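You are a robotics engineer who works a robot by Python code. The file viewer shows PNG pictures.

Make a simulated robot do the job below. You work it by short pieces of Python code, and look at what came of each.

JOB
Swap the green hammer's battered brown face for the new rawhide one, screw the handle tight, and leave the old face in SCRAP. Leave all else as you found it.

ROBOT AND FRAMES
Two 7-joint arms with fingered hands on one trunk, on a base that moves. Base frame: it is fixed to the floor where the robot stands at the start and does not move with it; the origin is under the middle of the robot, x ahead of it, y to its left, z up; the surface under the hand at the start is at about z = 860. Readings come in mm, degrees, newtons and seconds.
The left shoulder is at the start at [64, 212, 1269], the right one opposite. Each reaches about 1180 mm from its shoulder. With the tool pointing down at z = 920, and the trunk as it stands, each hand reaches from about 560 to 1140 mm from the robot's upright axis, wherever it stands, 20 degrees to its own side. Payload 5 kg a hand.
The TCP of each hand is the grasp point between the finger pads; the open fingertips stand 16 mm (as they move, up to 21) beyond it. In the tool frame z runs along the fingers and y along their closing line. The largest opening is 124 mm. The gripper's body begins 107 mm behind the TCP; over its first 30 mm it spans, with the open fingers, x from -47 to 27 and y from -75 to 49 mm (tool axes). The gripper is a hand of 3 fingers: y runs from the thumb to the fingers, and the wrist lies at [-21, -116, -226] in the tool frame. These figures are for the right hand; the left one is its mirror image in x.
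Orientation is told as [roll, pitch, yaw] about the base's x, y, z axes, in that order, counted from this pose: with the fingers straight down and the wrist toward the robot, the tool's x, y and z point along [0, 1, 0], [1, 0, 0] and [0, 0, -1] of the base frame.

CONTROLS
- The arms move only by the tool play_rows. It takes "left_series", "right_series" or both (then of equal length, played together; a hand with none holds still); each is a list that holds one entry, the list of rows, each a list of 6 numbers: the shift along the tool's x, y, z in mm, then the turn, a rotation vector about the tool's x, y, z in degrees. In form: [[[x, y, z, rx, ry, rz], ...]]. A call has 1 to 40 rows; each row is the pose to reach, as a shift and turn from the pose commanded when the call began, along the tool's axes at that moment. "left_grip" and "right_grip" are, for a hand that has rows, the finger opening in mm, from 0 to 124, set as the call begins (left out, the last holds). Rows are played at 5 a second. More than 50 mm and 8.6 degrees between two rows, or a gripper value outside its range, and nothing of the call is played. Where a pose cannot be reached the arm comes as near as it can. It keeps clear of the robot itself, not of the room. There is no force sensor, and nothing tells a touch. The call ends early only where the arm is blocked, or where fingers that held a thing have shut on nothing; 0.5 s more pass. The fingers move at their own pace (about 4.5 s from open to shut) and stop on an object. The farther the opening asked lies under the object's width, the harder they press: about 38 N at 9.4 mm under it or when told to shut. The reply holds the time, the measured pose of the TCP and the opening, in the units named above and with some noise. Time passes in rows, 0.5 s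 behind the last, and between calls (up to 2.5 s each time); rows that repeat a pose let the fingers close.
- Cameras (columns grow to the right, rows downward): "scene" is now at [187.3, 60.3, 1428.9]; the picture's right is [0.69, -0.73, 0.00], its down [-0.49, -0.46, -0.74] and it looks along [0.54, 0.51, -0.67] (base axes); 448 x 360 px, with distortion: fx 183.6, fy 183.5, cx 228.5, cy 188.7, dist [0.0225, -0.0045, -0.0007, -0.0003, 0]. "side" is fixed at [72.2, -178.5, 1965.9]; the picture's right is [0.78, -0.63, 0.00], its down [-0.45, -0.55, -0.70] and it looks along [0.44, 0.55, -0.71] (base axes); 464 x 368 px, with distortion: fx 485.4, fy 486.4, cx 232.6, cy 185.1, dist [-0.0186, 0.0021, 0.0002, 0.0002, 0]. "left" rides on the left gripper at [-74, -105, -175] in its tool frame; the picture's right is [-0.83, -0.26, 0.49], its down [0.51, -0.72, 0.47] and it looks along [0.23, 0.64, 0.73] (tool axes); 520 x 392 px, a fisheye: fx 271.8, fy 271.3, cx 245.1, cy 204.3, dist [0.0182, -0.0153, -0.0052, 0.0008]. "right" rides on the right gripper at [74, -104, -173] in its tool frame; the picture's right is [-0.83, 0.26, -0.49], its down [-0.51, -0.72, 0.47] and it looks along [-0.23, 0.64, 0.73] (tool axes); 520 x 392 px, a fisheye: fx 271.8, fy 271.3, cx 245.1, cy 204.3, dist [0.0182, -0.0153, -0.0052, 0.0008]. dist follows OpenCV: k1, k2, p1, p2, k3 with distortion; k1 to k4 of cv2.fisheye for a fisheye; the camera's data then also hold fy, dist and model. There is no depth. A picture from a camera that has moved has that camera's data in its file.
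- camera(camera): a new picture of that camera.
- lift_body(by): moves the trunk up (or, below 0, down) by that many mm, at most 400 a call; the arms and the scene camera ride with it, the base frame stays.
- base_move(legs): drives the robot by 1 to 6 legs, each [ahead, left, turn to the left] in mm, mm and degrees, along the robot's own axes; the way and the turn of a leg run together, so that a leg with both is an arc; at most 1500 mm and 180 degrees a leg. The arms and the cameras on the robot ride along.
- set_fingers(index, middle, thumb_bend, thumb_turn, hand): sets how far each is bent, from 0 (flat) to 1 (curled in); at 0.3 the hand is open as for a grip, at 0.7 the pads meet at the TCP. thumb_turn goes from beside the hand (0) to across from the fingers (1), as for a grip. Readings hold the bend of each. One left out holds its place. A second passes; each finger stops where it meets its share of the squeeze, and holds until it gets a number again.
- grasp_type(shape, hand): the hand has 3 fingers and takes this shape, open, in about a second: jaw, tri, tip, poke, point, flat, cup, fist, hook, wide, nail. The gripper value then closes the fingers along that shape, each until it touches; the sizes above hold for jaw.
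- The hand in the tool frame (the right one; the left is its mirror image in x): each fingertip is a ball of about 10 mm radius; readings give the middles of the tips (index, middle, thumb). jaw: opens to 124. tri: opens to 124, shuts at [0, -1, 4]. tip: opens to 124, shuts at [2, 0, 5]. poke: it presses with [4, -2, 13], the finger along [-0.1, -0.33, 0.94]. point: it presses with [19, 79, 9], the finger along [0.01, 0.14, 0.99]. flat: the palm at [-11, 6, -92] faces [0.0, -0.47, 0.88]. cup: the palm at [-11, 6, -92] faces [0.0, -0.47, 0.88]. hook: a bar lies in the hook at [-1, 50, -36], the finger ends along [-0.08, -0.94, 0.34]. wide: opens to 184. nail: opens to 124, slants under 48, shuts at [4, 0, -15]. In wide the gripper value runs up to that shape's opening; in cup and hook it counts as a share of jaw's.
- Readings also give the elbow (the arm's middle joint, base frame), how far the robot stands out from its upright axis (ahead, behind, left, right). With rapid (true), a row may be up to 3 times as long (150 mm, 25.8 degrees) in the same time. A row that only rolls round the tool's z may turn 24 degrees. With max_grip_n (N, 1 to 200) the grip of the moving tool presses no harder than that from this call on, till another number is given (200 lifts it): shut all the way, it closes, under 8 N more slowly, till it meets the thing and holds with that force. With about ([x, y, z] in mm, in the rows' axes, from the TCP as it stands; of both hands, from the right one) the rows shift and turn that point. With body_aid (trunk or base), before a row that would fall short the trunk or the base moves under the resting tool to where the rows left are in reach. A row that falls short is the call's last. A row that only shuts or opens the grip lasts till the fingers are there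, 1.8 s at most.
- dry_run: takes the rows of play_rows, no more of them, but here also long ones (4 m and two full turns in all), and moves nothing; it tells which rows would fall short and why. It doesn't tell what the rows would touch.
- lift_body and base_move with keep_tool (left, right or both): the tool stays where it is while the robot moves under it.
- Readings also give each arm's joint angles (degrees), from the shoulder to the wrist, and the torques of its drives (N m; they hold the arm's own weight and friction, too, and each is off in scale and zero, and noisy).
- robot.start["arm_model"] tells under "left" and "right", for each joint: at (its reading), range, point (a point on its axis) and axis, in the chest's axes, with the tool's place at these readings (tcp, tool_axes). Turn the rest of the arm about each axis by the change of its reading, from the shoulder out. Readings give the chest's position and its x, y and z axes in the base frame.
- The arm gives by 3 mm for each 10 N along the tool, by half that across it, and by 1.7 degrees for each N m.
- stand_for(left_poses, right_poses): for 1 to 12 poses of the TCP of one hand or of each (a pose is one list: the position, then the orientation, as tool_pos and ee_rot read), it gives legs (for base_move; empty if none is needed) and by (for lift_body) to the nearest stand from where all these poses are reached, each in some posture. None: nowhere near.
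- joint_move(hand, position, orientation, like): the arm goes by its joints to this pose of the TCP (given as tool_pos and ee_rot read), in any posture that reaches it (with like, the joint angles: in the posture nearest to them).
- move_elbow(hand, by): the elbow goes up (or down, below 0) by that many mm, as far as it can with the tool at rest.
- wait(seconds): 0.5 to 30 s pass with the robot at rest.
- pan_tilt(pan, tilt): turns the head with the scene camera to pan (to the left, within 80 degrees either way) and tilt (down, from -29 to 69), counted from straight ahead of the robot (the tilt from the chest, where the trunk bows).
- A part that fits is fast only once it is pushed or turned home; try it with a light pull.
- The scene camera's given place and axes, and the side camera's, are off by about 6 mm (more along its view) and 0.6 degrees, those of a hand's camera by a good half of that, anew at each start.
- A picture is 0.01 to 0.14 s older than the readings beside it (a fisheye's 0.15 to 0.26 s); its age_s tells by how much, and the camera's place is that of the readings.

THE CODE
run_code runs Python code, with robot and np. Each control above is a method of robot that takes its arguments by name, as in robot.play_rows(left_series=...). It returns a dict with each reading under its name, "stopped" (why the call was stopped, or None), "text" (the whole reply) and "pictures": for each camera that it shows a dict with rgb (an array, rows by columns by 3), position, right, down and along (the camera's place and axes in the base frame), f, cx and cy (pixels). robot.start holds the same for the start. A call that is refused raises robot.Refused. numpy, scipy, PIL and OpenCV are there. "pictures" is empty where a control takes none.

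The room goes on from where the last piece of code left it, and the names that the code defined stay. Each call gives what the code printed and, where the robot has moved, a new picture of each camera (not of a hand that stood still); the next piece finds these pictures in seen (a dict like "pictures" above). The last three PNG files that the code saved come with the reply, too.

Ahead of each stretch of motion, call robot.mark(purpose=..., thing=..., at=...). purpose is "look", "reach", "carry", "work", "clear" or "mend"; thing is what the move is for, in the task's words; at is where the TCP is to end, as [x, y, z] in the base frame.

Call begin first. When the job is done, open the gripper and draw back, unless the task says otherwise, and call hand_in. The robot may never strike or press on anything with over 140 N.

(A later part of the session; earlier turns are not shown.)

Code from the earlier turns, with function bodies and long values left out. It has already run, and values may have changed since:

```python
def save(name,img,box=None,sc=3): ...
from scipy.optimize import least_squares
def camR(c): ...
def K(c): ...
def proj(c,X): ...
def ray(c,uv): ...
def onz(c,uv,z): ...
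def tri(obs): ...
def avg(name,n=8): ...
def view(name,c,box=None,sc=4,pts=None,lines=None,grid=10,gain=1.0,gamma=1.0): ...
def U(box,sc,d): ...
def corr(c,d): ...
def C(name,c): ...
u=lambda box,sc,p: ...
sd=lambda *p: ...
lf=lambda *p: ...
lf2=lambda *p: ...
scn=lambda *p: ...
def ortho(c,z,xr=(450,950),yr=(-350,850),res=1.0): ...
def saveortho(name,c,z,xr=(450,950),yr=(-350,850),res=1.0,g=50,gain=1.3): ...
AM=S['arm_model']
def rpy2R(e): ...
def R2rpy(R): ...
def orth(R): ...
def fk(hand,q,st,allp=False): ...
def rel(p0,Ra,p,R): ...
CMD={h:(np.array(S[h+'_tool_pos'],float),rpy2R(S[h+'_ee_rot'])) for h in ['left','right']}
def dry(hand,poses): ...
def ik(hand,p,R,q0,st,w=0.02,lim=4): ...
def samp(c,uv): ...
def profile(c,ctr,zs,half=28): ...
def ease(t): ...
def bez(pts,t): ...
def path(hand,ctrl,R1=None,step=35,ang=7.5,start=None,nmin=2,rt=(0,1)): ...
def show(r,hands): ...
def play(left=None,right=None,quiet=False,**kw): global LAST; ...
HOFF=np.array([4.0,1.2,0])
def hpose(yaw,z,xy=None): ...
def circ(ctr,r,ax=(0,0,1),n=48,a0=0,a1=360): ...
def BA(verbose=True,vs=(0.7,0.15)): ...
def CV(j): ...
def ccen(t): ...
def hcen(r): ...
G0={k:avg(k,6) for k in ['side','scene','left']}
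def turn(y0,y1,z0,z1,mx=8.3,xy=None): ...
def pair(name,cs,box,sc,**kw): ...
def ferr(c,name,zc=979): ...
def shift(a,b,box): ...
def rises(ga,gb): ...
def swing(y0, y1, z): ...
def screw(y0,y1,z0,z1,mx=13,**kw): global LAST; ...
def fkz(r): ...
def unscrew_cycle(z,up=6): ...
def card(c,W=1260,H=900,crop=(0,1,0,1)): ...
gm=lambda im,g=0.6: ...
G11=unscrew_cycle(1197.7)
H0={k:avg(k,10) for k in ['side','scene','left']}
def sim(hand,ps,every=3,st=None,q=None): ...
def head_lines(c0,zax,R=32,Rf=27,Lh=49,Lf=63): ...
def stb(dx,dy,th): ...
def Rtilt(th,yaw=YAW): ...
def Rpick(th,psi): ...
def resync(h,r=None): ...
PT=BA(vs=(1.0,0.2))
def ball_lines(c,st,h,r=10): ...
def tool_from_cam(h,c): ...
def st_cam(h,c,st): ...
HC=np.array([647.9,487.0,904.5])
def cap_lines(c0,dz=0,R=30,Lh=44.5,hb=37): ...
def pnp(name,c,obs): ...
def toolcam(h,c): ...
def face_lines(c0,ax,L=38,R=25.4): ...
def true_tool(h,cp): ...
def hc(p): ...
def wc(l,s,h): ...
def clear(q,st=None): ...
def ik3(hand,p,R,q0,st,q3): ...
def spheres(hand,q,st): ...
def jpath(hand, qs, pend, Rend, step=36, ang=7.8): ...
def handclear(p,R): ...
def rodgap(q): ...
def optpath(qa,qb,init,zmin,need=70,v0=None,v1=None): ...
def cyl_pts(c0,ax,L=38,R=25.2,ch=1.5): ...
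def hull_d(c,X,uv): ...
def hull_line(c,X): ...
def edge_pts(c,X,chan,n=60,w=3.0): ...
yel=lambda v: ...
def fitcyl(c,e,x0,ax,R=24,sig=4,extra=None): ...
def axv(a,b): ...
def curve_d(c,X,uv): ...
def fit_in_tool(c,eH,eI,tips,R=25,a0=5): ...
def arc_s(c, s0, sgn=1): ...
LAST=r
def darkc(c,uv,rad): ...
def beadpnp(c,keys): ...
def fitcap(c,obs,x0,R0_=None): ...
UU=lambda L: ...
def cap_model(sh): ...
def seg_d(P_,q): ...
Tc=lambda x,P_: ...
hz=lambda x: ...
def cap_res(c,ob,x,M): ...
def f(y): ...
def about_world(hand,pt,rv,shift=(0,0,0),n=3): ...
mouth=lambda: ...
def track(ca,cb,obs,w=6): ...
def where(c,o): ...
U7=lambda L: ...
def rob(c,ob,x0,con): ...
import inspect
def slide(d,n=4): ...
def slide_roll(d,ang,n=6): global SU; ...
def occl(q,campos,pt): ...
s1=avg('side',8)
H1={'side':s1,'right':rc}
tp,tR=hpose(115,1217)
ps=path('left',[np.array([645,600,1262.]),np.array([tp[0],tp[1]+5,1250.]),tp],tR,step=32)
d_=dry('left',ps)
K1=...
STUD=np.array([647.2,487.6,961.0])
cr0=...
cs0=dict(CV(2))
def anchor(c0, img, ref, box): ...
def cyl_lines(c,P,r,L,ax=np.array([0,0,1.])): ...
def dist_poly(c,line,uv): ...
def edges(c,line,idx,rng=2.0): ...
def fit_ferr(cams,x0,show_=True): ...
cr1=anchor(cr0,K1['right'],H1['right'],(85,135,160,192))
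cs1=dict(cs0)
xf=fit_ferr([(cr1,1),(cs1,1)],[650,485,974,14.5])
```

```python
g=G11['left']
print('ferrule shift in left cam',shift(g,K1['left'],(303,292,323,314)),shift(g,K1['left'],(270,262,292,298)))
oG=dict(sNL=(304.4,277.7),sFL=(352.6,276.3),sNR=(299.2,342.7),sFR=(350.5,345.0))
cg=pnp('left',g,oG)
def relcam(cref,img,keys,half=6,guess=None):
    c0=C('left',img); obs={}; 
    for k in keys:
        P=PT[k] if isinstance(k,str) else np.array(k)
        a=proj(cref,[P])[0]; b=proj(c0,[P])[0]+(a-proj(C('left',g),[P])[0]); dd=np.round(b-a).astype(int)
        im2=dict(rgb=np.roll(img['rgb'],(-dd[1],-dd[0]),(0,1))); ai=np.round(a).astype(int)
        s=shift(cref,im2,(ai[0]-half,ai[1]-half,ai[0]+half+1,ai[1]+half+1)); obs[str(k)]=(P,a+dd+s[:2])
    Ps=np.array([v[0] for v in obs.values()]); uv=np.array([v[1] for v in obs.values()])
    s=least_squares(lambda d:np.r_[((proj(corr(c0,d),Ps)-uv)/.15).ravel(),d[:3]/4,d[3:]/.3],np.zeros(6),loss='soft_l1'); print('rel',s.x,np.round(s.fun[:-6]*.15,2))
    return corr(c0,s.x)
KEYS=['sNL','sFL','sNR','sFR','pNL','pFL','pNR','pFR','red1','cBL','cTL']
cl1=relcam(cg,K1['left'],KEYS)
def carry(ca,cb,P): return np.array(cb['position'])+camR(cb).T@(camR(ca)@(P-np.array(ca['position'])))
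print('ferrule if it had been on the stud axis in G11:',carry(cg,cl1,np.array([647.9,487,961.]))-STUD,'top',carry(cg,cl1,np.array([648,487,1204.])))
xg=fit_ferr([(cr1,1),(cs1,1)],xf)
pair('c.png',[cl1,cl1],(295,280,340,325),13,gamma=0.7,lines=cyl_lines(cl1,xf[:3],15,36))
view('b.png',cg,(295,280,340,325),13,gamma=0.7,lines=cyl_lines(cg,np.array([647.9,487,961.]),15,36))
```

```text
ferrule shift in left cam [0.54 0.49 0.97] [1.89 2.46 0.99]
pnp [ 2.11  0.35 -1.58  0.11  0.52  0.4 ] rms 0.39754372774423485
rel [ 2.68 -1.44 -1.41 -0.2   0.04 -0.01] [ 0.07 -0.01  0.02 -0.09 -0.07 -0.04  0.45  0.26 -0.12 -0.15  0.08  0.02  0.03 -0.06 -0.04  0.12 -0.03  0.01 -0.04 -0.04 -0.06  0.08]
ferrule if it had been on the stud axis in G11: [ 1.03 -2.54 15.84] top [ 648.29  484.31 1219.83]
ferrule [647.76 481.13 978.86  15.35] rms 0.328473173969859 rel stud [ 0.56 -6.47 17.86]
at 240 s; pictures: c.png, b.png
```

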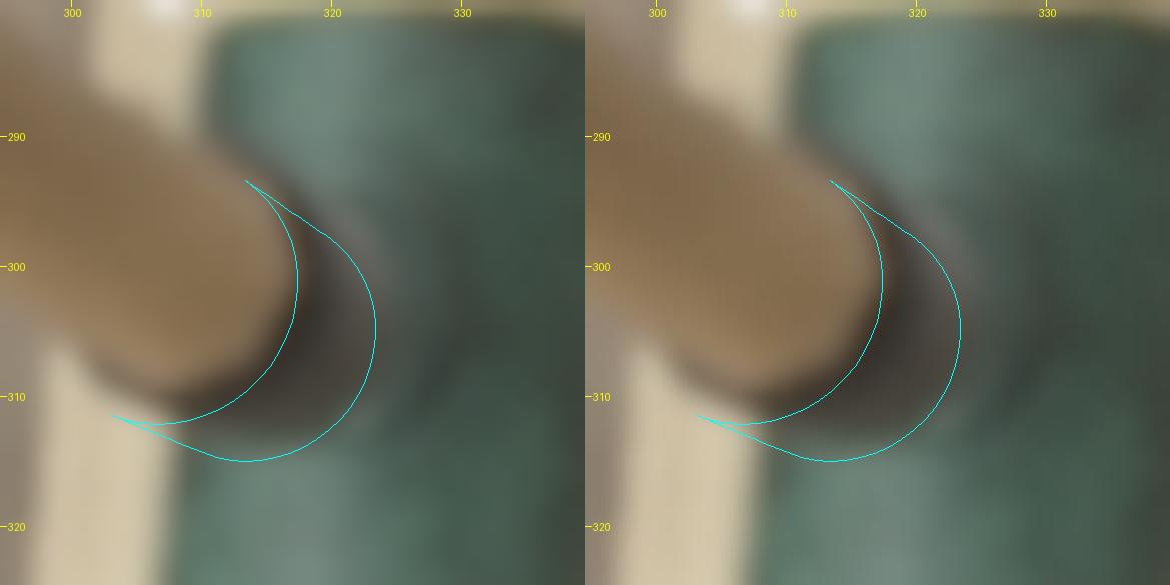

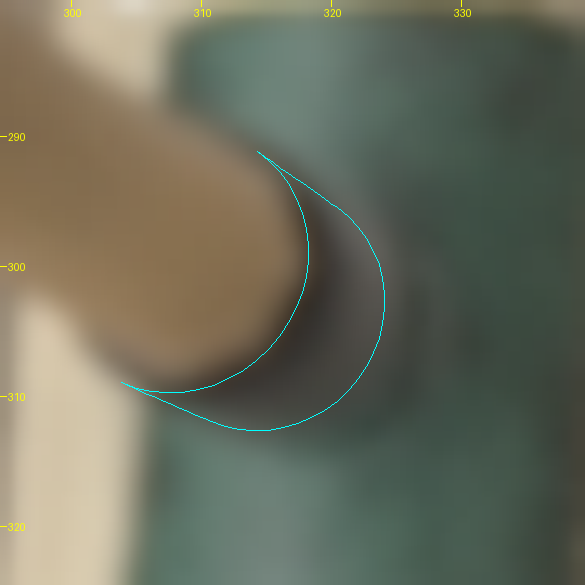

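```python
HX=np.array([647.2,487.6])
CMD['left']=(CMD['left'][0]+np.array([0.8,-3.4,2.5]),CMD['left'][1])
tp,tR=hpose(115,1206.5); pl_=CMD['left'][0]; print(tp-pl_)
r=play(left=[(pl_+(tp-pl_)*ease(i/4),tR) for i in range(1,5)])
K2={k:avg(k,6) for k in ('side','scene','left','right')}
def meas(K,x0):
    cr=anchor(cr0,K['right'],H1['right'],(75,150,165,195)); cs=dict(cs0); cs['rgb']=K['side']['rgb']
    x=fit_ferr([(cr,1),(cs,1)],x0); d=x[:2]-STUD[:2]; print('lateral right cam',d@[.93,-.36],'side cam',d@[.756,-.655])
    view('a.png',cr,(85,55,165,135),10,gamma=0.6)
    view('b.png',cs,(222,190,266,235),16,gamma=0.6,grid=5)
    return x,cr,cs
xf2,cr2,cs2=meas(K2,[647.2,487.6,964.5,15.3])
cl2=relcam(cg,K2['left'],KEYS); print(carry(cg,cl2,np.array([647.9,487,961.]))-STUD)
```

```text
[ -1.6   4.  -13. ]
left pos [649.8, 483.5, 1206.6] cmd [ 650.8  485.1 1206.5] rot [-0.2, -0.1, 115.0] cmd [  0.   0. 115.] w 20.7
  tips [[-6.8, 21.8, 4.7], [16.4, 21.8, 5.4], [0.2, -18.6, 3.3]] bend [0.62, 0.62, 0.64, 1.0] 
  q [-11.7, 143.7, 32.5, 101.8, 111.7, -101.2, 152.5] tau [33.97, 13.79, 13.86, -11.08, -0.99, -1.14, 0.18] elbow [322.0, 594.8, 1570.2]
t 240.9 stopped None chest [46.7, 112.6, 1278.5]
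ferrule [645.77 484.93 968.03  15.24] rms 0.27939606316586635 rel stud [-1.43 -2.67  7.03]
lateral right cam -0.36616458763081844 side cam 0.6697674578218223
rel [ 2.52 -3.08 -3.58 -0.14  0.04 -0.09] [ 0.09  0.   -0.    0.02 -0.06 -0.03  0.34  0.11  0.03 -0.06  0.08  0.08 -0.02 -0.08 -0.02 -0.04 -0.13  0.07 -0.09 -0.16 -0.05  0.06]
[-0.07  0.37  5.3 ]
at 241 s; pictures: scene, left, side, a.png, b.png
```

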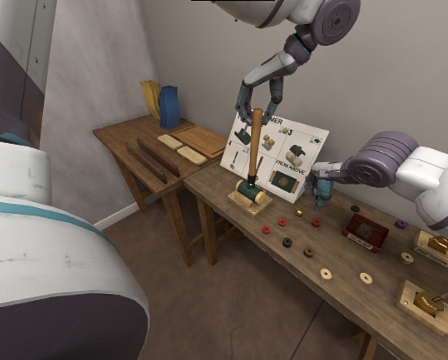

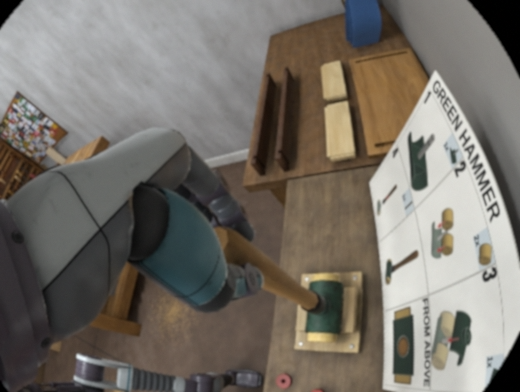

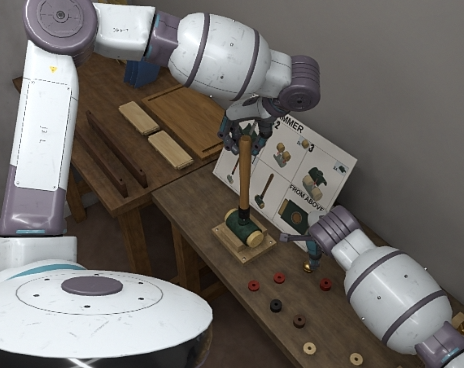

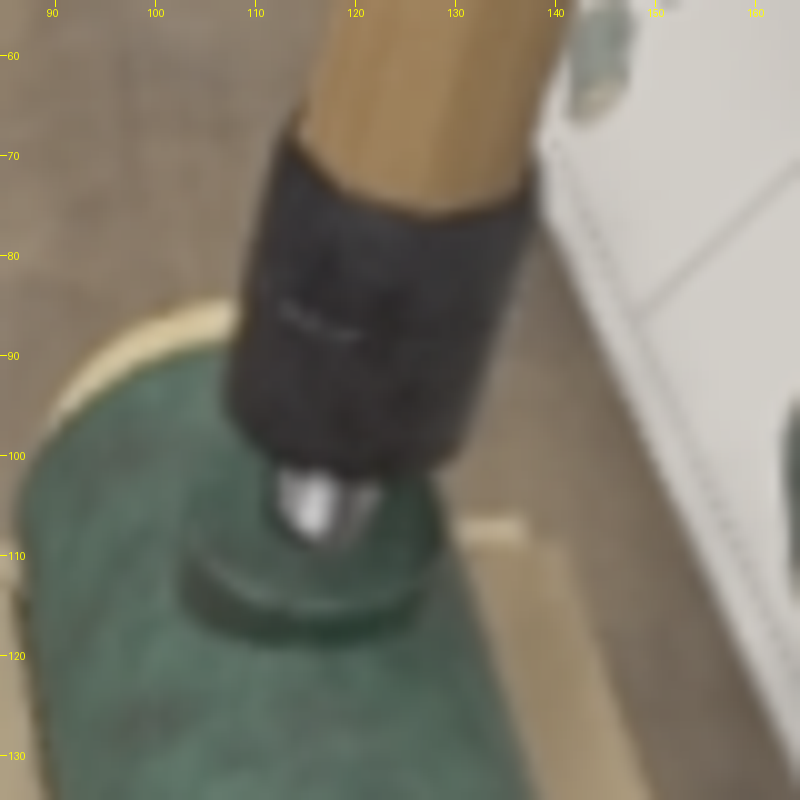

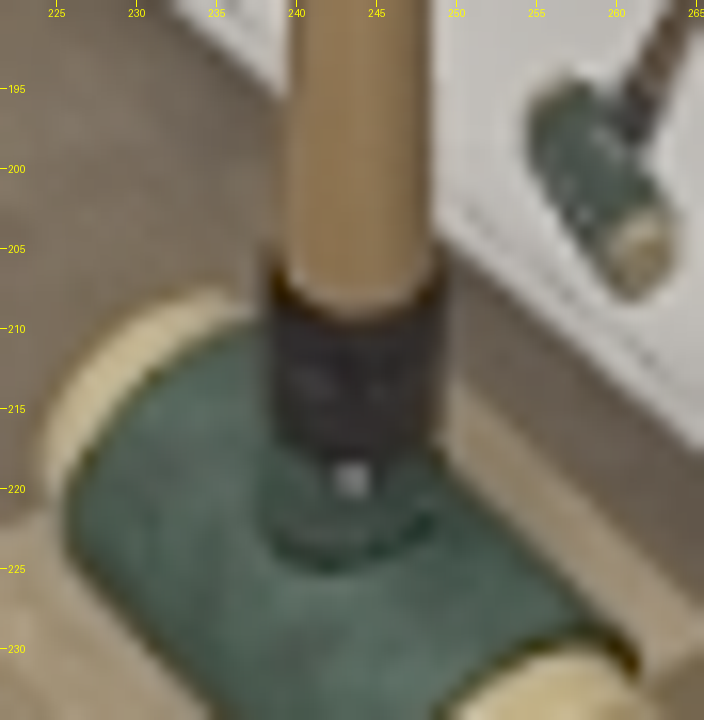

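```python
CMD['left']=(CMD['left'][0]+np.array([-0.3,-0.7,0]),CMD['left'][1])
tp,tR=hpose(115,1194); pl_=CMD['left'][0]
r=play(left=[(np.r_[tp[:2],pl_[2]+(tp-pl_)[2]*ease(i/6)],tR) for i in range(1,7)]); hcen(r)
K3={k:avg(k,6) for k in ('side','scene','left','right')}
xf3,cr3,cs3=meas(K3,[646.2,486.6,956,15.3])
cl3=relcam(cg,K3['left'],KEYS); print(carry(cg,cl3,np.array([647.9,487,961.]))-STUD); print(ferr(K3['side'],'side'),ferr(K2['side'],'side',990),ferr(G0['side'],'side'))
```

```text
left pos [649.5, 485.3, 1197.5] cmd [ 650.8  485.1 1194. ] rot [-0.3, -0.1, 115.0] cmd [  0.   0. 115.] w 20.8
  tips [[-6.8, 21.8, 4.7], [15.5, 22.1, 3.4], [0.2, -18.6, 3.3]] bend [0.62, 0.62, 0.64, 1.0] 
  q [-12.2, 143.7, 32.1, 102.2, 111.3, -100.4, 153.1] tau [29.53, 12.36, 9.69, -8.51, -0.3, -0.72, 0.06] elbow [325.4, 593.0, 1570.8]
t 242.3 stopped None chest [45.4, 114.5, 1278.7]
handle in tool [4.61 2.97] 22.0 world(read) [ 644.07  486.05 1197.48] world(fk) [ 643.51  487.42 1197.35] [ -0.31  -0.18 114.99]
ferrule [645.65 484.47 959.2   15.19] rms 0.2651965853536714 rel stud [-1.55 -3.13 -1.8 ]
lateral right cam -0.3175316822189327 side cam 0.8743322480821807
rel [ 2.92 -0.41 -1.45 -0.11  0.   -0.08] [ 0.02  0.04  0.08  0.22 -0.01 -0.03  0.31 -0.   -0.01 -0.09  0.24  0.2  -0.03 -0.04 -0.07 -0.14 -0.19  0.05 -0.11 -0.32 -0.05  0.05]
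[-1.03  1.12 -6.42]
993.0 999.75 983.75
at 242 s; pictures: scene, left, side, a.png, b.png
```

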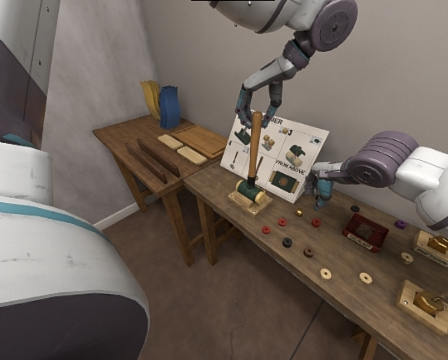

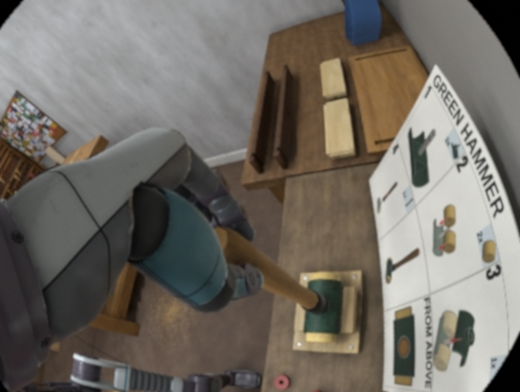

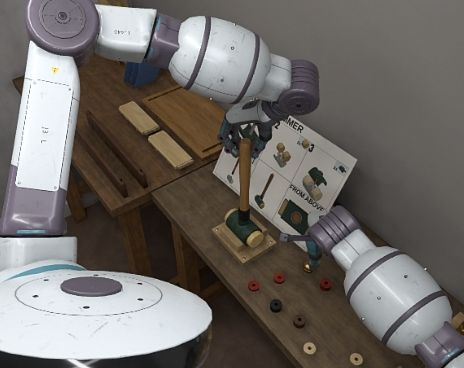

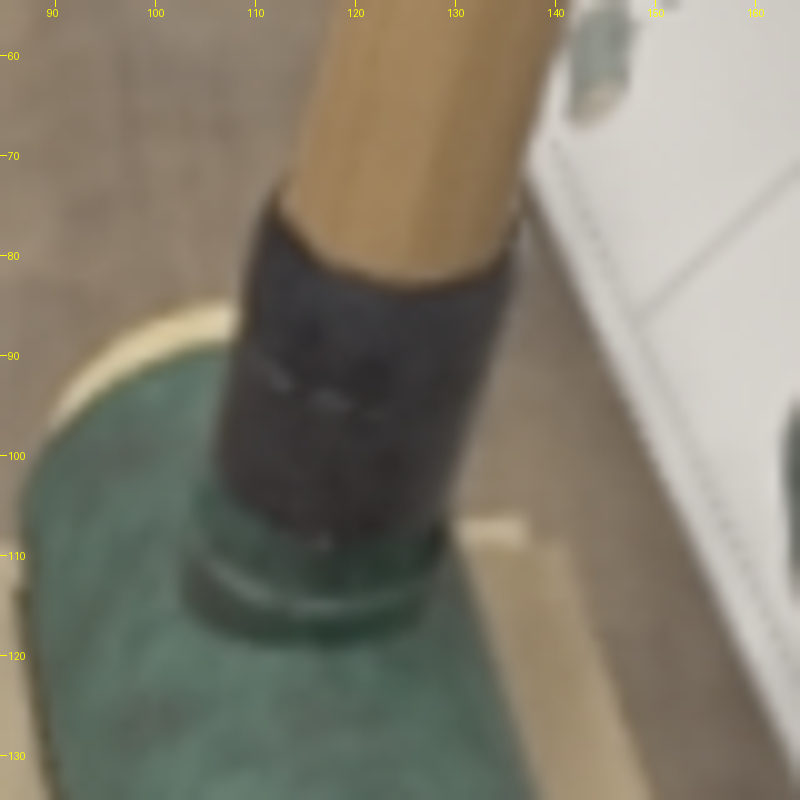

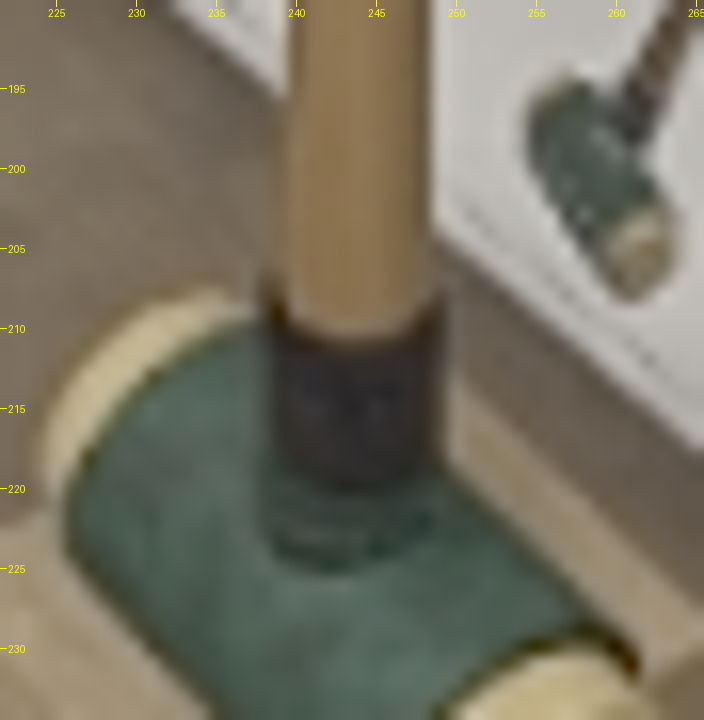

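```python
print([ (k,v) for k,v in LAST.items() if 'allow' in k]); print(AM['left']['range'])
q=np.array(LAST['left_joint angles'])
for y in range(115,-171,-15):
    q,er=ik('left',*hpose(y,1194),q,LAST); print(y,np.round(q),round(er,2),np.round(fk('left',q,LAST,True)[2][3]))
for y1 in (-110,-125,-140):
    ps=[hpose(y,1194) for y in np.linspace(115,y1,33)[1:]]
    print(y1,dry('left',ps)['text'][:400])
```

```text
[("left joints allow a turn about the tool's z of", [320.0, -30.0])]
[[-66.0, 170.0], [-23.0, 147.0], [-147.0, 147.0], [2.0, 144.0], [-164.0, 164.0], [-115.0, 115.0], [-172.0, 172.0]]
115 [ -13.  143.   33.  102.  111. -101.  153.] 0.0 [ 328.  598. 1564.]
100 [-11. 141.  34. 107. 103. -98. 143.] 0.0 [ 311.  614. 1564.]
85 [ -9. 138.  34. 112.  95. -93. 133.] 0.0 [ 291.  634. 1561.]
70 [ -7. 134.  34. 116.  89. -88. 121.] 0.0 [ 268.  658. 1551.]
55 [ -4. 129.  33. 120.  83. -82. 109.] 0.0 [ 243.  685. 1534.]
40 [ -2. 124.  33. 122.  79. -76.  95.] 0.0 [ 218.  712. 1510.]
25 [ -1. 119.  33. 122.  77. -70.  79.] 0.0 [ 195.  737. 1480.]
10 [  0. 114.  33. 122.  80. -64.  61.] 0.0 [ 177.  757. 1449.]
-5 [ -0. 110.  34. 120.  86. -58.  41.] 0.0 [ 166.  770. 1422.]
-20 [ -3. 107.  37. 116.  96. -55.  19.] 0.0 [ 163.  777. 1403.]
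-35 [ -7. 107.  40. 112. 108. -55.  -3.] 0.0 [ 169.  778. 1393.]
-50 [-12. 107.  44. 107. 120. -58. -25.] 0.0 [ 183.  775. 1391.]
-65 [-17. 110.  48. 102. 130. -64. -44.] 0.0 [ 203.  768. 1394.]
-80 [-21. 112.  51.  97. 137. -71. -61.] 0.0 [ 229.  758. 1400.]
-95 [-25. 116.  54.  92. 142. -80. -75.] 0.0 [ 256.  744. 1406.]
-110 [-29. 119.  56.  88. 144. -88. -88.] 0.0 [ 284.  728. 1411.]
-125 [ -31.  123.   57.   85.  144.  -97. -101.] 0.0 [ 310.  711. 1416.]
-140 [ -33.  126.   59.   83.  143. -104. -113.] 0.0 [ 332.  694. 1420.]
-155 [ -34.  129.   60.   82.  139. -111. -125.] 0.0 [ 350.  679. 1424.]
-170 [ -27.  135.   46.   83.  140. -111. -143.] 0.01 [ 358.  646. 1473.]
-110 left hand would fall short: row 26, 27, 28, 29, 30, 31, 32 (row 26: joint 2, 7 at its end (1 is at the shoulder); short by 1.0 mm and 147.0 degrees; another posture of the arm reaches the last pose; with body_aid the robot looks for a place from which the rows are in reach)
left fingertips at the last pose, as now bent (base frame): [[632.0, 474.0, 1188.0], [653.0, 466.0, 1189.0], [652.0, 510.0, 1
-125 left hand would fall short: row 25, 26, 27, 28, 29, 30, 31, 32 (row 25: joint 2, 7 at its end (1 is at the shoulder); short by 1.0 mm and 143.0 degrees; another posture of the arm reaches the last pose; with body_aid the robot looks for a place from which the rows are in reach)
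left fingertips at the last pose, as now bent (base frame): [[628.0, 479.0, 1188.0], [647.0, 466.0, 1189.0], [658.0, 508.
-140 left hand would fall short: row 23, 24, 25, 26, 27, 28, 29, 30, 31, 32 (row 23: joint 2, 7 at its end (1 is at the shoulder); short by 2.0 mm and 146.0 degrees; another posture of the arm reaches the last pose; with body_aid the robot looks for a place from which the rows are in reach)
left fingertips at the last pose, as now bent (base frame): [[627.0, 484.0, 1188.0], [641.0, 466.0, 1189.0], [662
at 242 s; pictures: scene, side
```

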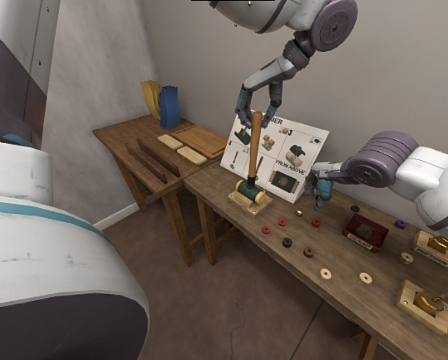

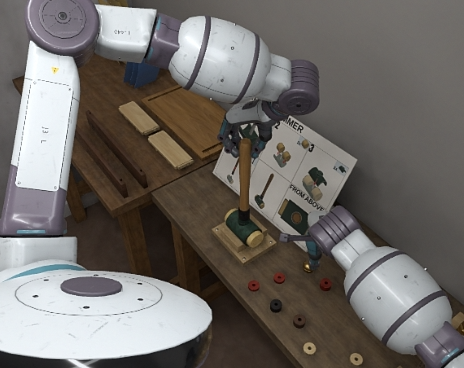

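```python
def rows_u(ps,about=False):
    p0_,Ra=CMD['left']; out=[]; prev=0
    for p,R in ps:
        w=np.array(rel(p0_+Ra@HOFF,Ra,p+R@HOFF,R) if about else rel(p0_,Ra,p,R))
        w[5]+=360*np.round((prev-w[5])/360); prev=w[5]; w[3:5]=0; out.append([float(x) for x in w])
    return out
for y1 in (-110,-135,-150):
    ps=[hpose(y,1194) for y in np.linspace(115,y1,35)[1:]]
    print(y1,robot.dry_run(left_series=[rows_u(ps)])['text'][:300])
```

```text
-110 every row is in reach
left fingertips at the last pose, as now bent (base frame): [[632.0, 474.0, 1188.0], [653.0, 466.0, 1189.0], [652.0, 510.0, 1190.0]]
-135 every row is in reach
left fingertips at the last pose, as now bent (base frame): [[627.0, 482.0, 1188.0], [643.0, 466.0, 1189.0], [661.0, 506.0, 1190.0]]
-150 every row is in reach
left fingertips at the last pose, as now bent (base frame): [[626.0, 487.0, 1188.0], [638.0, 467.0, 1189.0], [665.0, 502.0, 1190.0]]
at 242 s; pictures: scene, side
```

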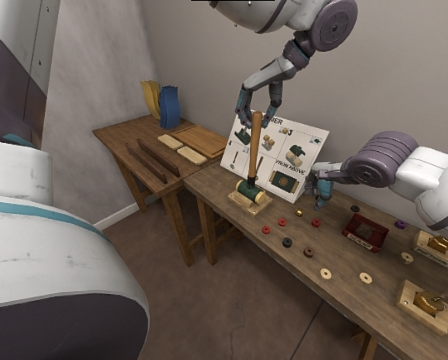

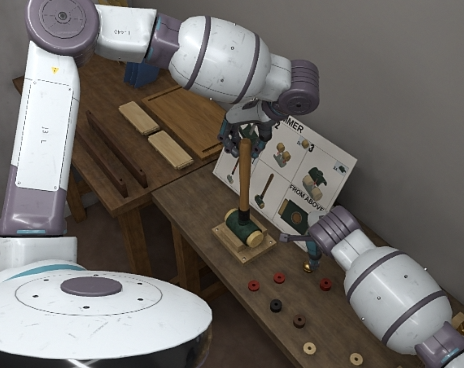

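```python
robot.mark(purpose='work',thing="green hammer's handle (screw tight)",at=[float(x) for x in hpose(-135,1193)[0]])
r=screw(115,-135,1194,1193); hcen(r)
def state(name='a.png'):
    K={k:avg(k,6) for k in ('side','right','scene')}
    cr=anchor(cr0,K['right'],H1['right'],(75,150,165,195))
    # height of the wood/ferrule boundary as the right camera sees it
    d=np.array(cr['position'])[:2]-STUD[:2]; d/=np.linalg.norm(d); n=np.array([-d[1],d[0]]); zs=np.arange(965,1015,.1); v=0
    for s_ in np.linspace(-9,9,13):
        xy=STUD[:2]+d*np.sqrt(13.5**2-s_**2)+n*s_; w=samp(cr,proj(cr,np.c_[np.tile(xy,(len(zs),1)),zs]))[:,0]; v=v+(w-w[:60].mean())/(w[-60:].mean()-w[:60].mean())/13
    print('ferr right',round(zs[np.argmax(v>.5)],1),'side',ferr(K['side'],'side'),'head shift px side',shift(H1['side'],K['side'],(246,230,263,247))[:2],shift(H1['side'],K['side'],(224,208,237,221))[:2],
          'right',shift(H1['right'],K['right'],(100,135,142,165))[:2]-shift(H1['right'],K['right'],(75,172,165,200))[:2])
    view(name,cr,(60,50,180,205),6,gamma=0.6)
    K['cr']=cr; return K
K4=state()
cr=cr3
d=np.array(cr['position'])[:2]-STUD[:2]; d/=np.linalg.norm(d); n_=np.array([-d[1],d[0]]); zs=np.arange(965,1015,.1); v=0
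for s_ in np.linspace(-9,9,13):
    xy=STUD[:2]+d*np.sqrt(13.5**2-s_**2)+n_*s_; w=samp(cr,proj(cr,np.c_[np.tile(xy,(len(zs),1)),zs]))[:,0]; v=v+(w-w[:60].mean())/(w[-60:].mean()-w[:60].mean())/13
print('before',zs[np.argmax(v>.5)])
```

```text
left pos [647.9, 492.1, 1196.9] cmd [ 648.3  491.8 1193. ] rot [0.3, 0.0, -134.5] cmd [   0.    0. -135.] w 20.8
  tips [[-6.8, 21.8, 4.7], [15.5, 22.1, 3.4], [0.6, -19.4, 2.9]] bend [0.62, 0.62, 0.64, 1.0] 
  q [-29.8, 125.7, 54.4, 83.4, 145.0, -100.8, -109.9] tau [30.75, 15.33, 14.44, -5.08, 0.49, 0.28, 0.19] elbow [322.2, 697.9, 1430.1]
t 247.0 stopped None chest [45.4, 113.3, 1278.1]
handle in tool [4.61 2.58] 22.3 world(read) [ 649.38  487.02 1196.92] world(fk) [ 649.01  487.51 1196.08] [   0.25    0.06 -134.57]
ferr right 992.8 side 992.5 head shift px side [-0.06  0.05] [-0.09  0.1 ] right [ 0.02 -0.13]
before 994.1000000000066
at 247 s; pictures: scene, left, side, a.png
```

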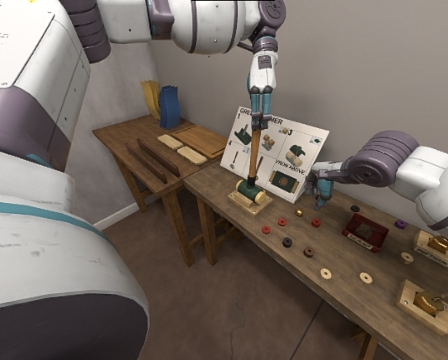

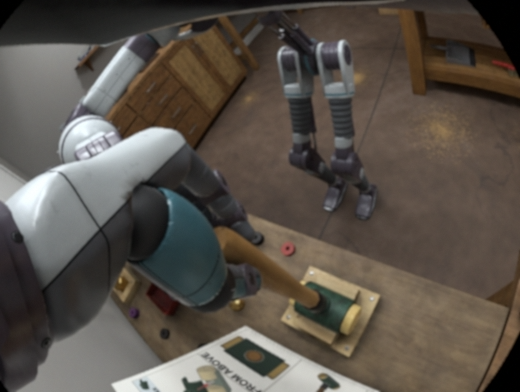

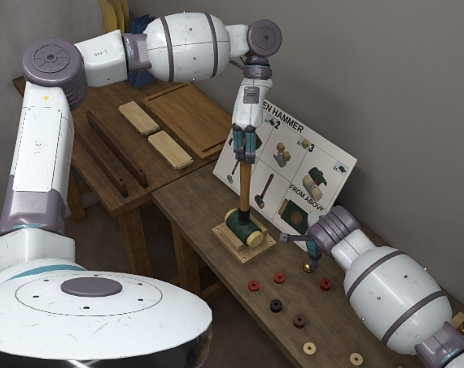

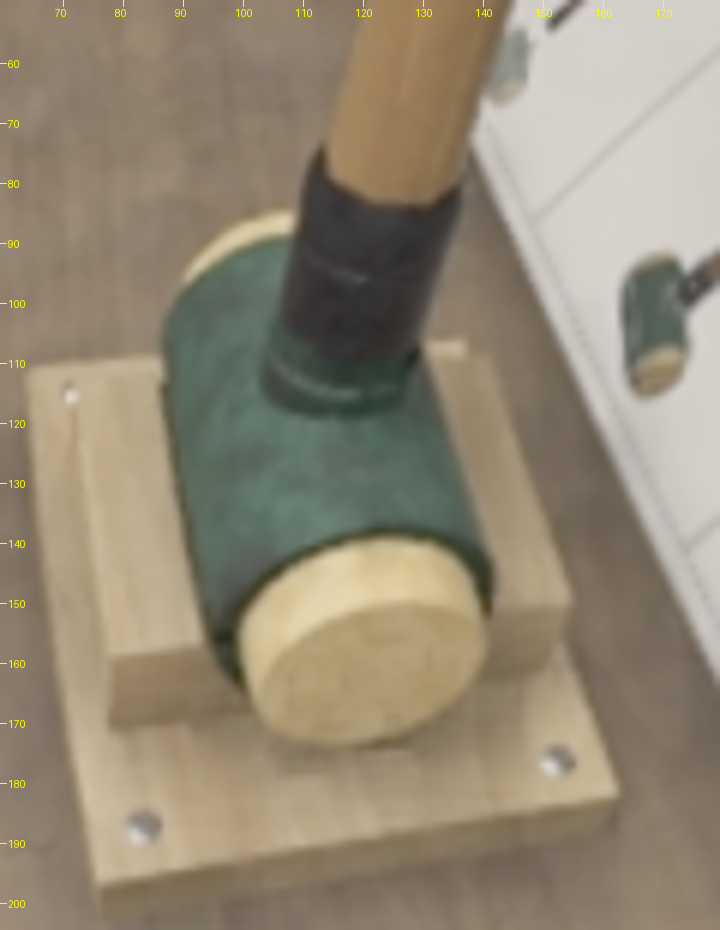

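```python
r=play(left=[hpose(-135,1196.5),hpose(-135,1199)]); print(fkz(r))
K5=state()
```

```text
left pos [648.0, 492.4, 1197.3] cmd [ 648.3  491.8 1199. ] rot [0.0, -0.1, -135.1] cmd [   0.    0. -135.] w 20.7
  tips [[-6.8, 21.8, 4.7], [14.9, 21.8, 5.1], [0.6, -19.4, 2.9]] bend [0.62, 0.62, 0.64, 1.0] 
  q [-29.7, 125.8, 54.4, 83.4, 145.1, -101.2, -110.1] tau [36.62, 16.96, 18.95, -8.04, 1.22, -0.83, 0.03] elbow [324.8, 697.1, 1430.7]
t 247.8 stopped None chest [46.0, 114.7, 1277.0]
1195.8746477162067
ferr right 993.2 side 992.5 head shift px side [-0.09  0.07] [-0.09  0.09] right [-0.05 -0.24]
at 248 s; pictures: scene, side, a.png
```

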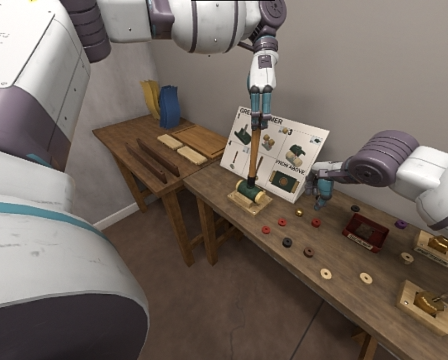

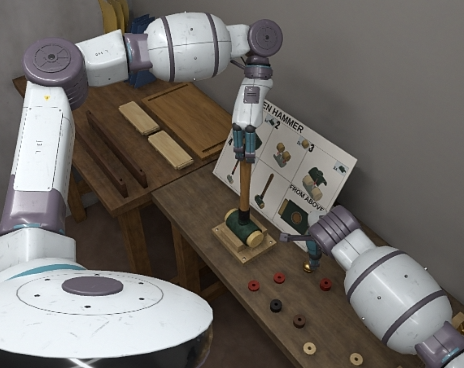

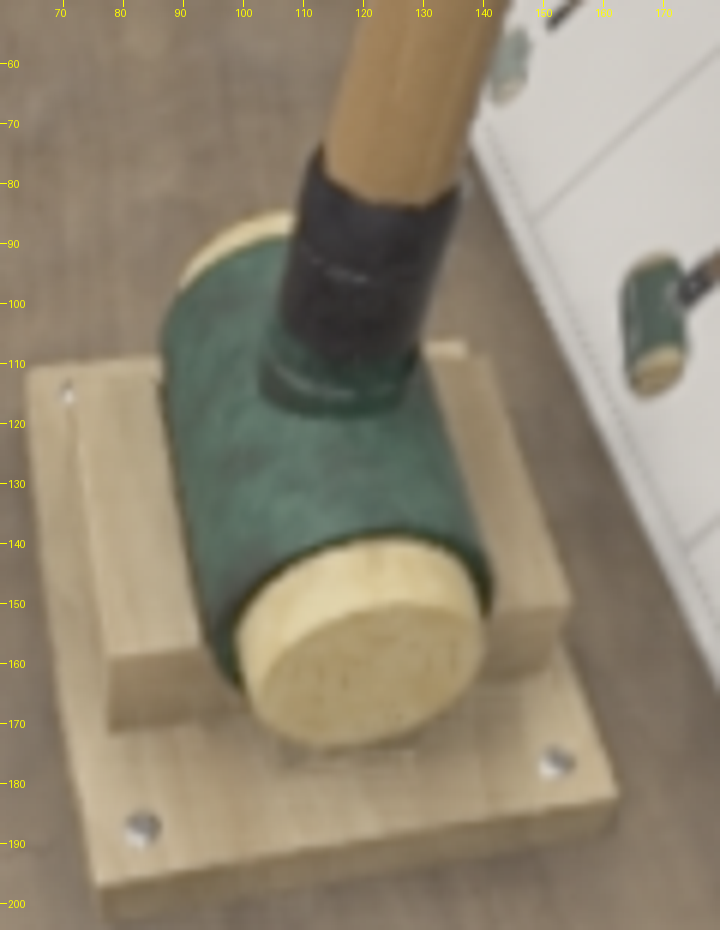

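```python
r=play(left=[hpose(-135,1202.5)]); print(fkz(r))
K6=state()
pair('a.png',[K5['right'],K6['right']],(70,60,170,205),6,gamma=.6)
```

```text
left pos [649.0, 493.6, 1196.8] cmd [ 648.3  491.8 1202.5] rot [0.0, -0.1, -135.1] cmd [   0.    0. -135.] w 20.5
  tips [[-6.8, 21.8, 4.7], [14.9, 21.8, 5.1], [0.6, -19.4, 2.9]] bend [0.62, 0.62, 0.64, 1.0] 
  q [-29.6, 125.8, 54.4, 83.3, 145.1, -101.4, -110.1] tau [42.24, 17.39, 21.55, -8.03, 2.36, -1.15, 0.37] elbow [323.2, 696.6, 1432.9]
t 248.4 stopped None chest [48.3, 114.7, 1276.8]
1196.3117067361816
ferr right 993.7 side 993.25 head shift px side [-0.2  -0.11] [-0.18  0.01] right [-0.14 -0.56]
at 248 s; pictures: scene, side, a.png
```

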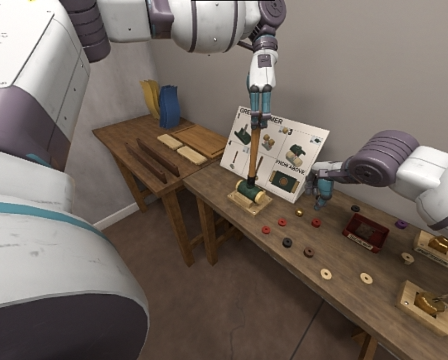

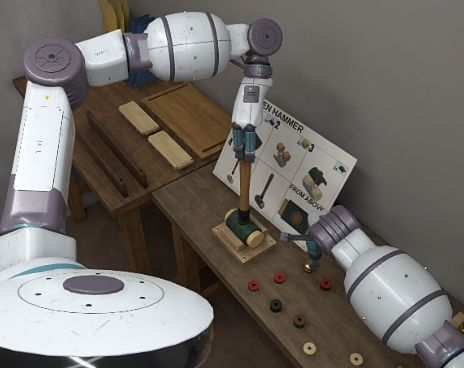

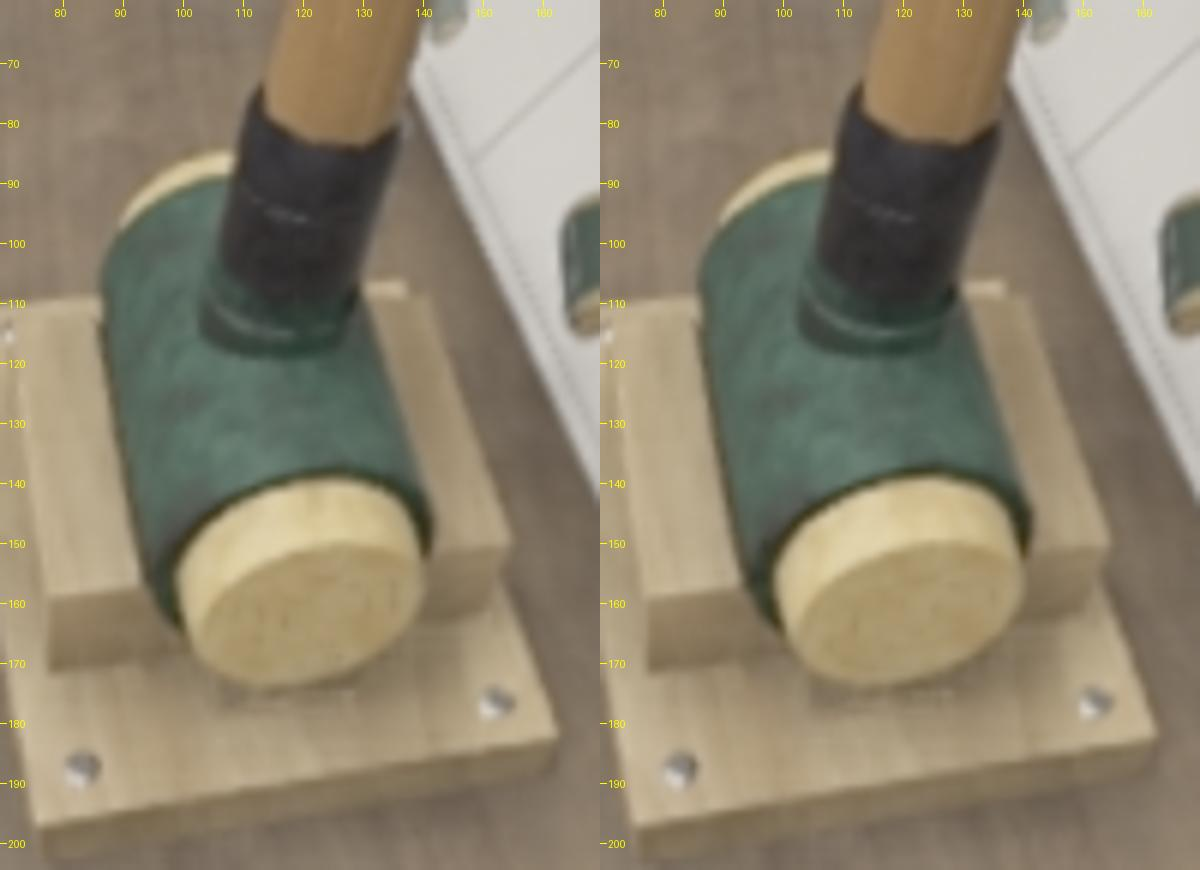

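```python
Y0,Y1=110,-135
def screw_cycle(z,dn=1.6,first=False,y1=Y1):
    robot.mark(purpose='reach',thing="green hammer's handle (regrip)",at=[float(x) for x in hpose(Y0,z)[0]])
    if first: play(left=[hpose(Y1,z)],quiet=True)
    r=play(left=[CMD['left']],left_grip=52,quiet=True); print('open',r['left_width'],r['time_s'])
    assert r['left_width']>45 and not r['stopped']
    r=play(left=swing(Y1,Y0,z),quiet=True); assert not r['stopped']
    print('at',r['left_tool_pos'],r['left_ee_rot'],r['left_joint angles'])
    robot.mark(purpose='work',thing="green hammer's handle (screw tight)",at=[float(x) for x in hpose(y1,z-dn)[0]])
    r=play(left=[CMD['left']],left_grip=0,max_grip_n=200,quiet=True); print('w',r['left_width']); hcen(r); assert r['left_width']>15
    r=screw(Y0,y1,z,z-dn); hcen(r)
    return state()
K7=screw_cycle(1196,first=True)
```

```text
open 53.4 250.7
at [649.7, 486.5, 1194.4] [-0.3, 0.2, 110.0] [-11.9, 142.4, 33.0, 103.9, 108.4, -99.6, 149.8]
w 22.7
handle in tool [2.26 1.75] 22.9 world(read) [ 647.38  487.17 1193.89] world(fk) [ 646.87  486.82 1195.09] [ -0.11   0.11 109.86]
left pos [648.5, 492.6, 1194.1] cmd [ 648.3  491.8 1194.4] rot [0.3, -0.2, -135.1] cmd [   0.    0. -135.] w 21.7
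  tips [[-7.5, 22.0, 4.8], [15.9, 21.2, 5.5], [0.3, -20.0, 2.7]] bend [0.62, 0.63, 0.62, 1.0] 
  q [-30.0, 125.7, 54.6, 83.5, 145.0, -101.1, -110.4] tau [34.74, 14.47, 16.11, -7.81, 0.48, -0.7, 0.19] elbow [321.9, 697.1, 1428.9]
t 261.5 stopped None chest [46.1, 113.6, 1277.9]
handle in tool [3.54 2.33] 22.6 world(read) [ 649.35  488.45 1194.13] world(fk) [ 647.91  487.9  1194.49] [   0.29   -0.2  -135.3 ]
ferr right 992.2 side 992.0 head shift px side [-0.15 -0.04] [-0.13  0.06] right [-0.12 -0.55]
at 261 s; pictures: scene, left, side, a.png
```

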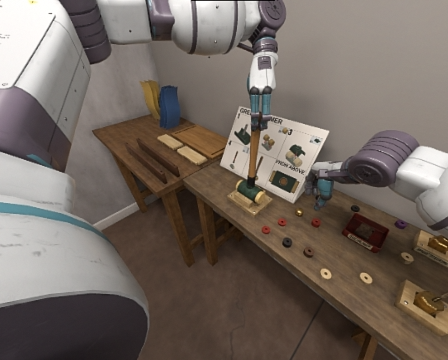

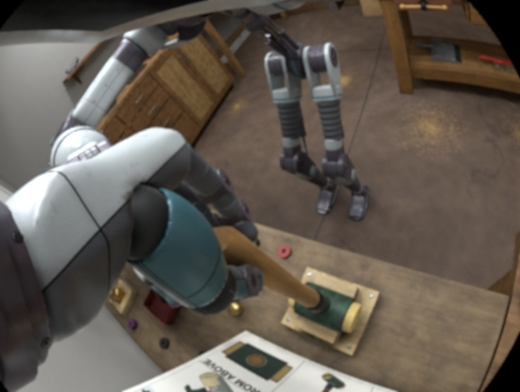

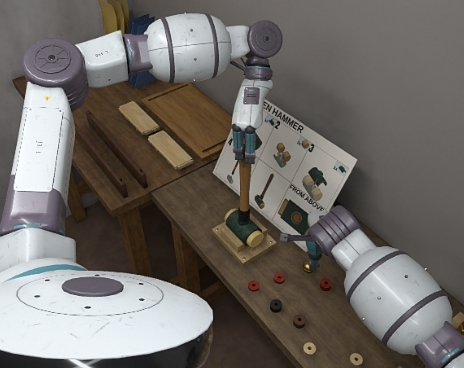

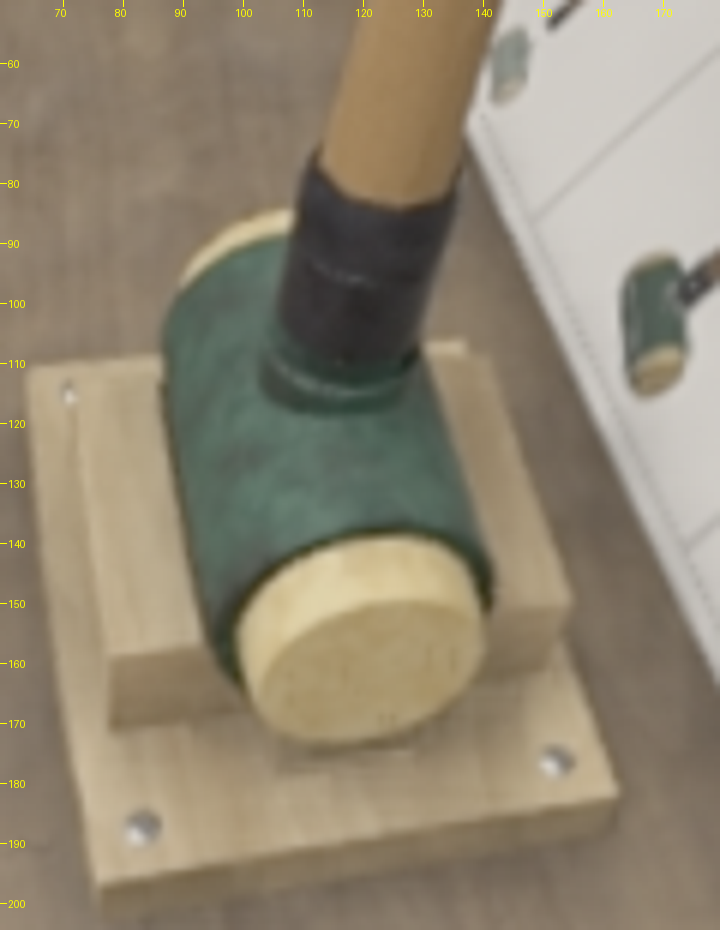

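```python
K8=screw_cycle(1194.4,1.8)
K9=screw_cycle(1192.6,1.8)
```

```text
open 50.9 262.8
at [650.9, 486.1, 1193.8] [-0.2, -0.1, 109.9] [-12.2, 142.2, 33.5, 103.9, 107.9, -100.0, 150.0]
w 21.4
handle in tool [5.31 0.99] 23.4 world(read) [ 645.46  485.34 1193.59] world(fk) [ 644.09  483.16 1192.92] [ -0.11  -0.32 109.65]
left pos [647.6, 491.3, 1191.3] cmd [ 648.3  491.8 1192.6] rot [0.2, -0.2, -134.9] cmd [   0.    0. -135.] w 19.6
  tips [[-8.1, 19.7, 5.3], [16.1, 21.1, 4.7], [-0.5, -20.6, 2.7]] bend [0.63, 0.63, 0.63, 1.0] 
  q [-31.0, 125.3, 55.9, 83.5, 144.3, -101.2, -109.7] tau [35.09, 13.81, 16.14, -7.89, 0.85, -0.4, -0.01] elbow [323.6, 700.3, 1424.1]
t 272.9 stopped None chest [45.4, 113.1, 1278.6]
handle in tool [5.1  1.32] 22.6 world(read) [ 650.28  486.76 1191.32] world(fk) [ 649.69  487.77 1192.93] [   0.2    -0.1  -134.94]
ferr right 991.0 side 990.75 head shift px side [-0.13  0.05] [-0.09  0.08] right [-0.03 -0.29]
open 51.1 274.4
at [648.3, 485.4, 1191.9] [0.0, 0.1, 110.1] [-13.0, 141.4, 34.6, 104.0, 107.6, -100.8, 150.4]
w 20.2
handle in tool [-0.9   0.59] 22.3 world(read) [ 649.84  487.17 1191.5 ] world(fk) [ 649.92  485.26 1192.15] [ -0.03  -0.07 110.09]
left pos [648.8, 491.7, 1191.6] cmd [ 648.3  491.8 1190.8] rot [0.5, -0.2, -134.9] cmd [   0.    0. -135.] w 18.1
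  tips [[-10.5, 22.0, 5.2], [14.9, 15.6, 4.3], [-0.1, -21.3, 3.4]] bend [0.62, 0.66, 0.63, 1.0] 
  q [-30.9, 125.4, 55.5, 83.5, 144.7, -100.9, -110.0] tau [34.11, 15.26, 15.65, -7.33, 0.33, -0.89, 0.2] elbow [324.6, 699.5, 1421.7]
t 284.9 stopped None chest [46.3, 112.4, 1278.7]
handle in tool [-2.27  1.08] 22.5 world(read) [ 646.43  492.53 1191.58] world(fk) [ 645.81  491.14 1191.78] [   0.43   -0.36 -134.94]
ferr right 990.2 side 989.5 head shift px side [-0.18 -0.28] [-0.2   0.04] right [-0.12 -0.76]
at 285 s; pictures: scene, left, side, a.png
```

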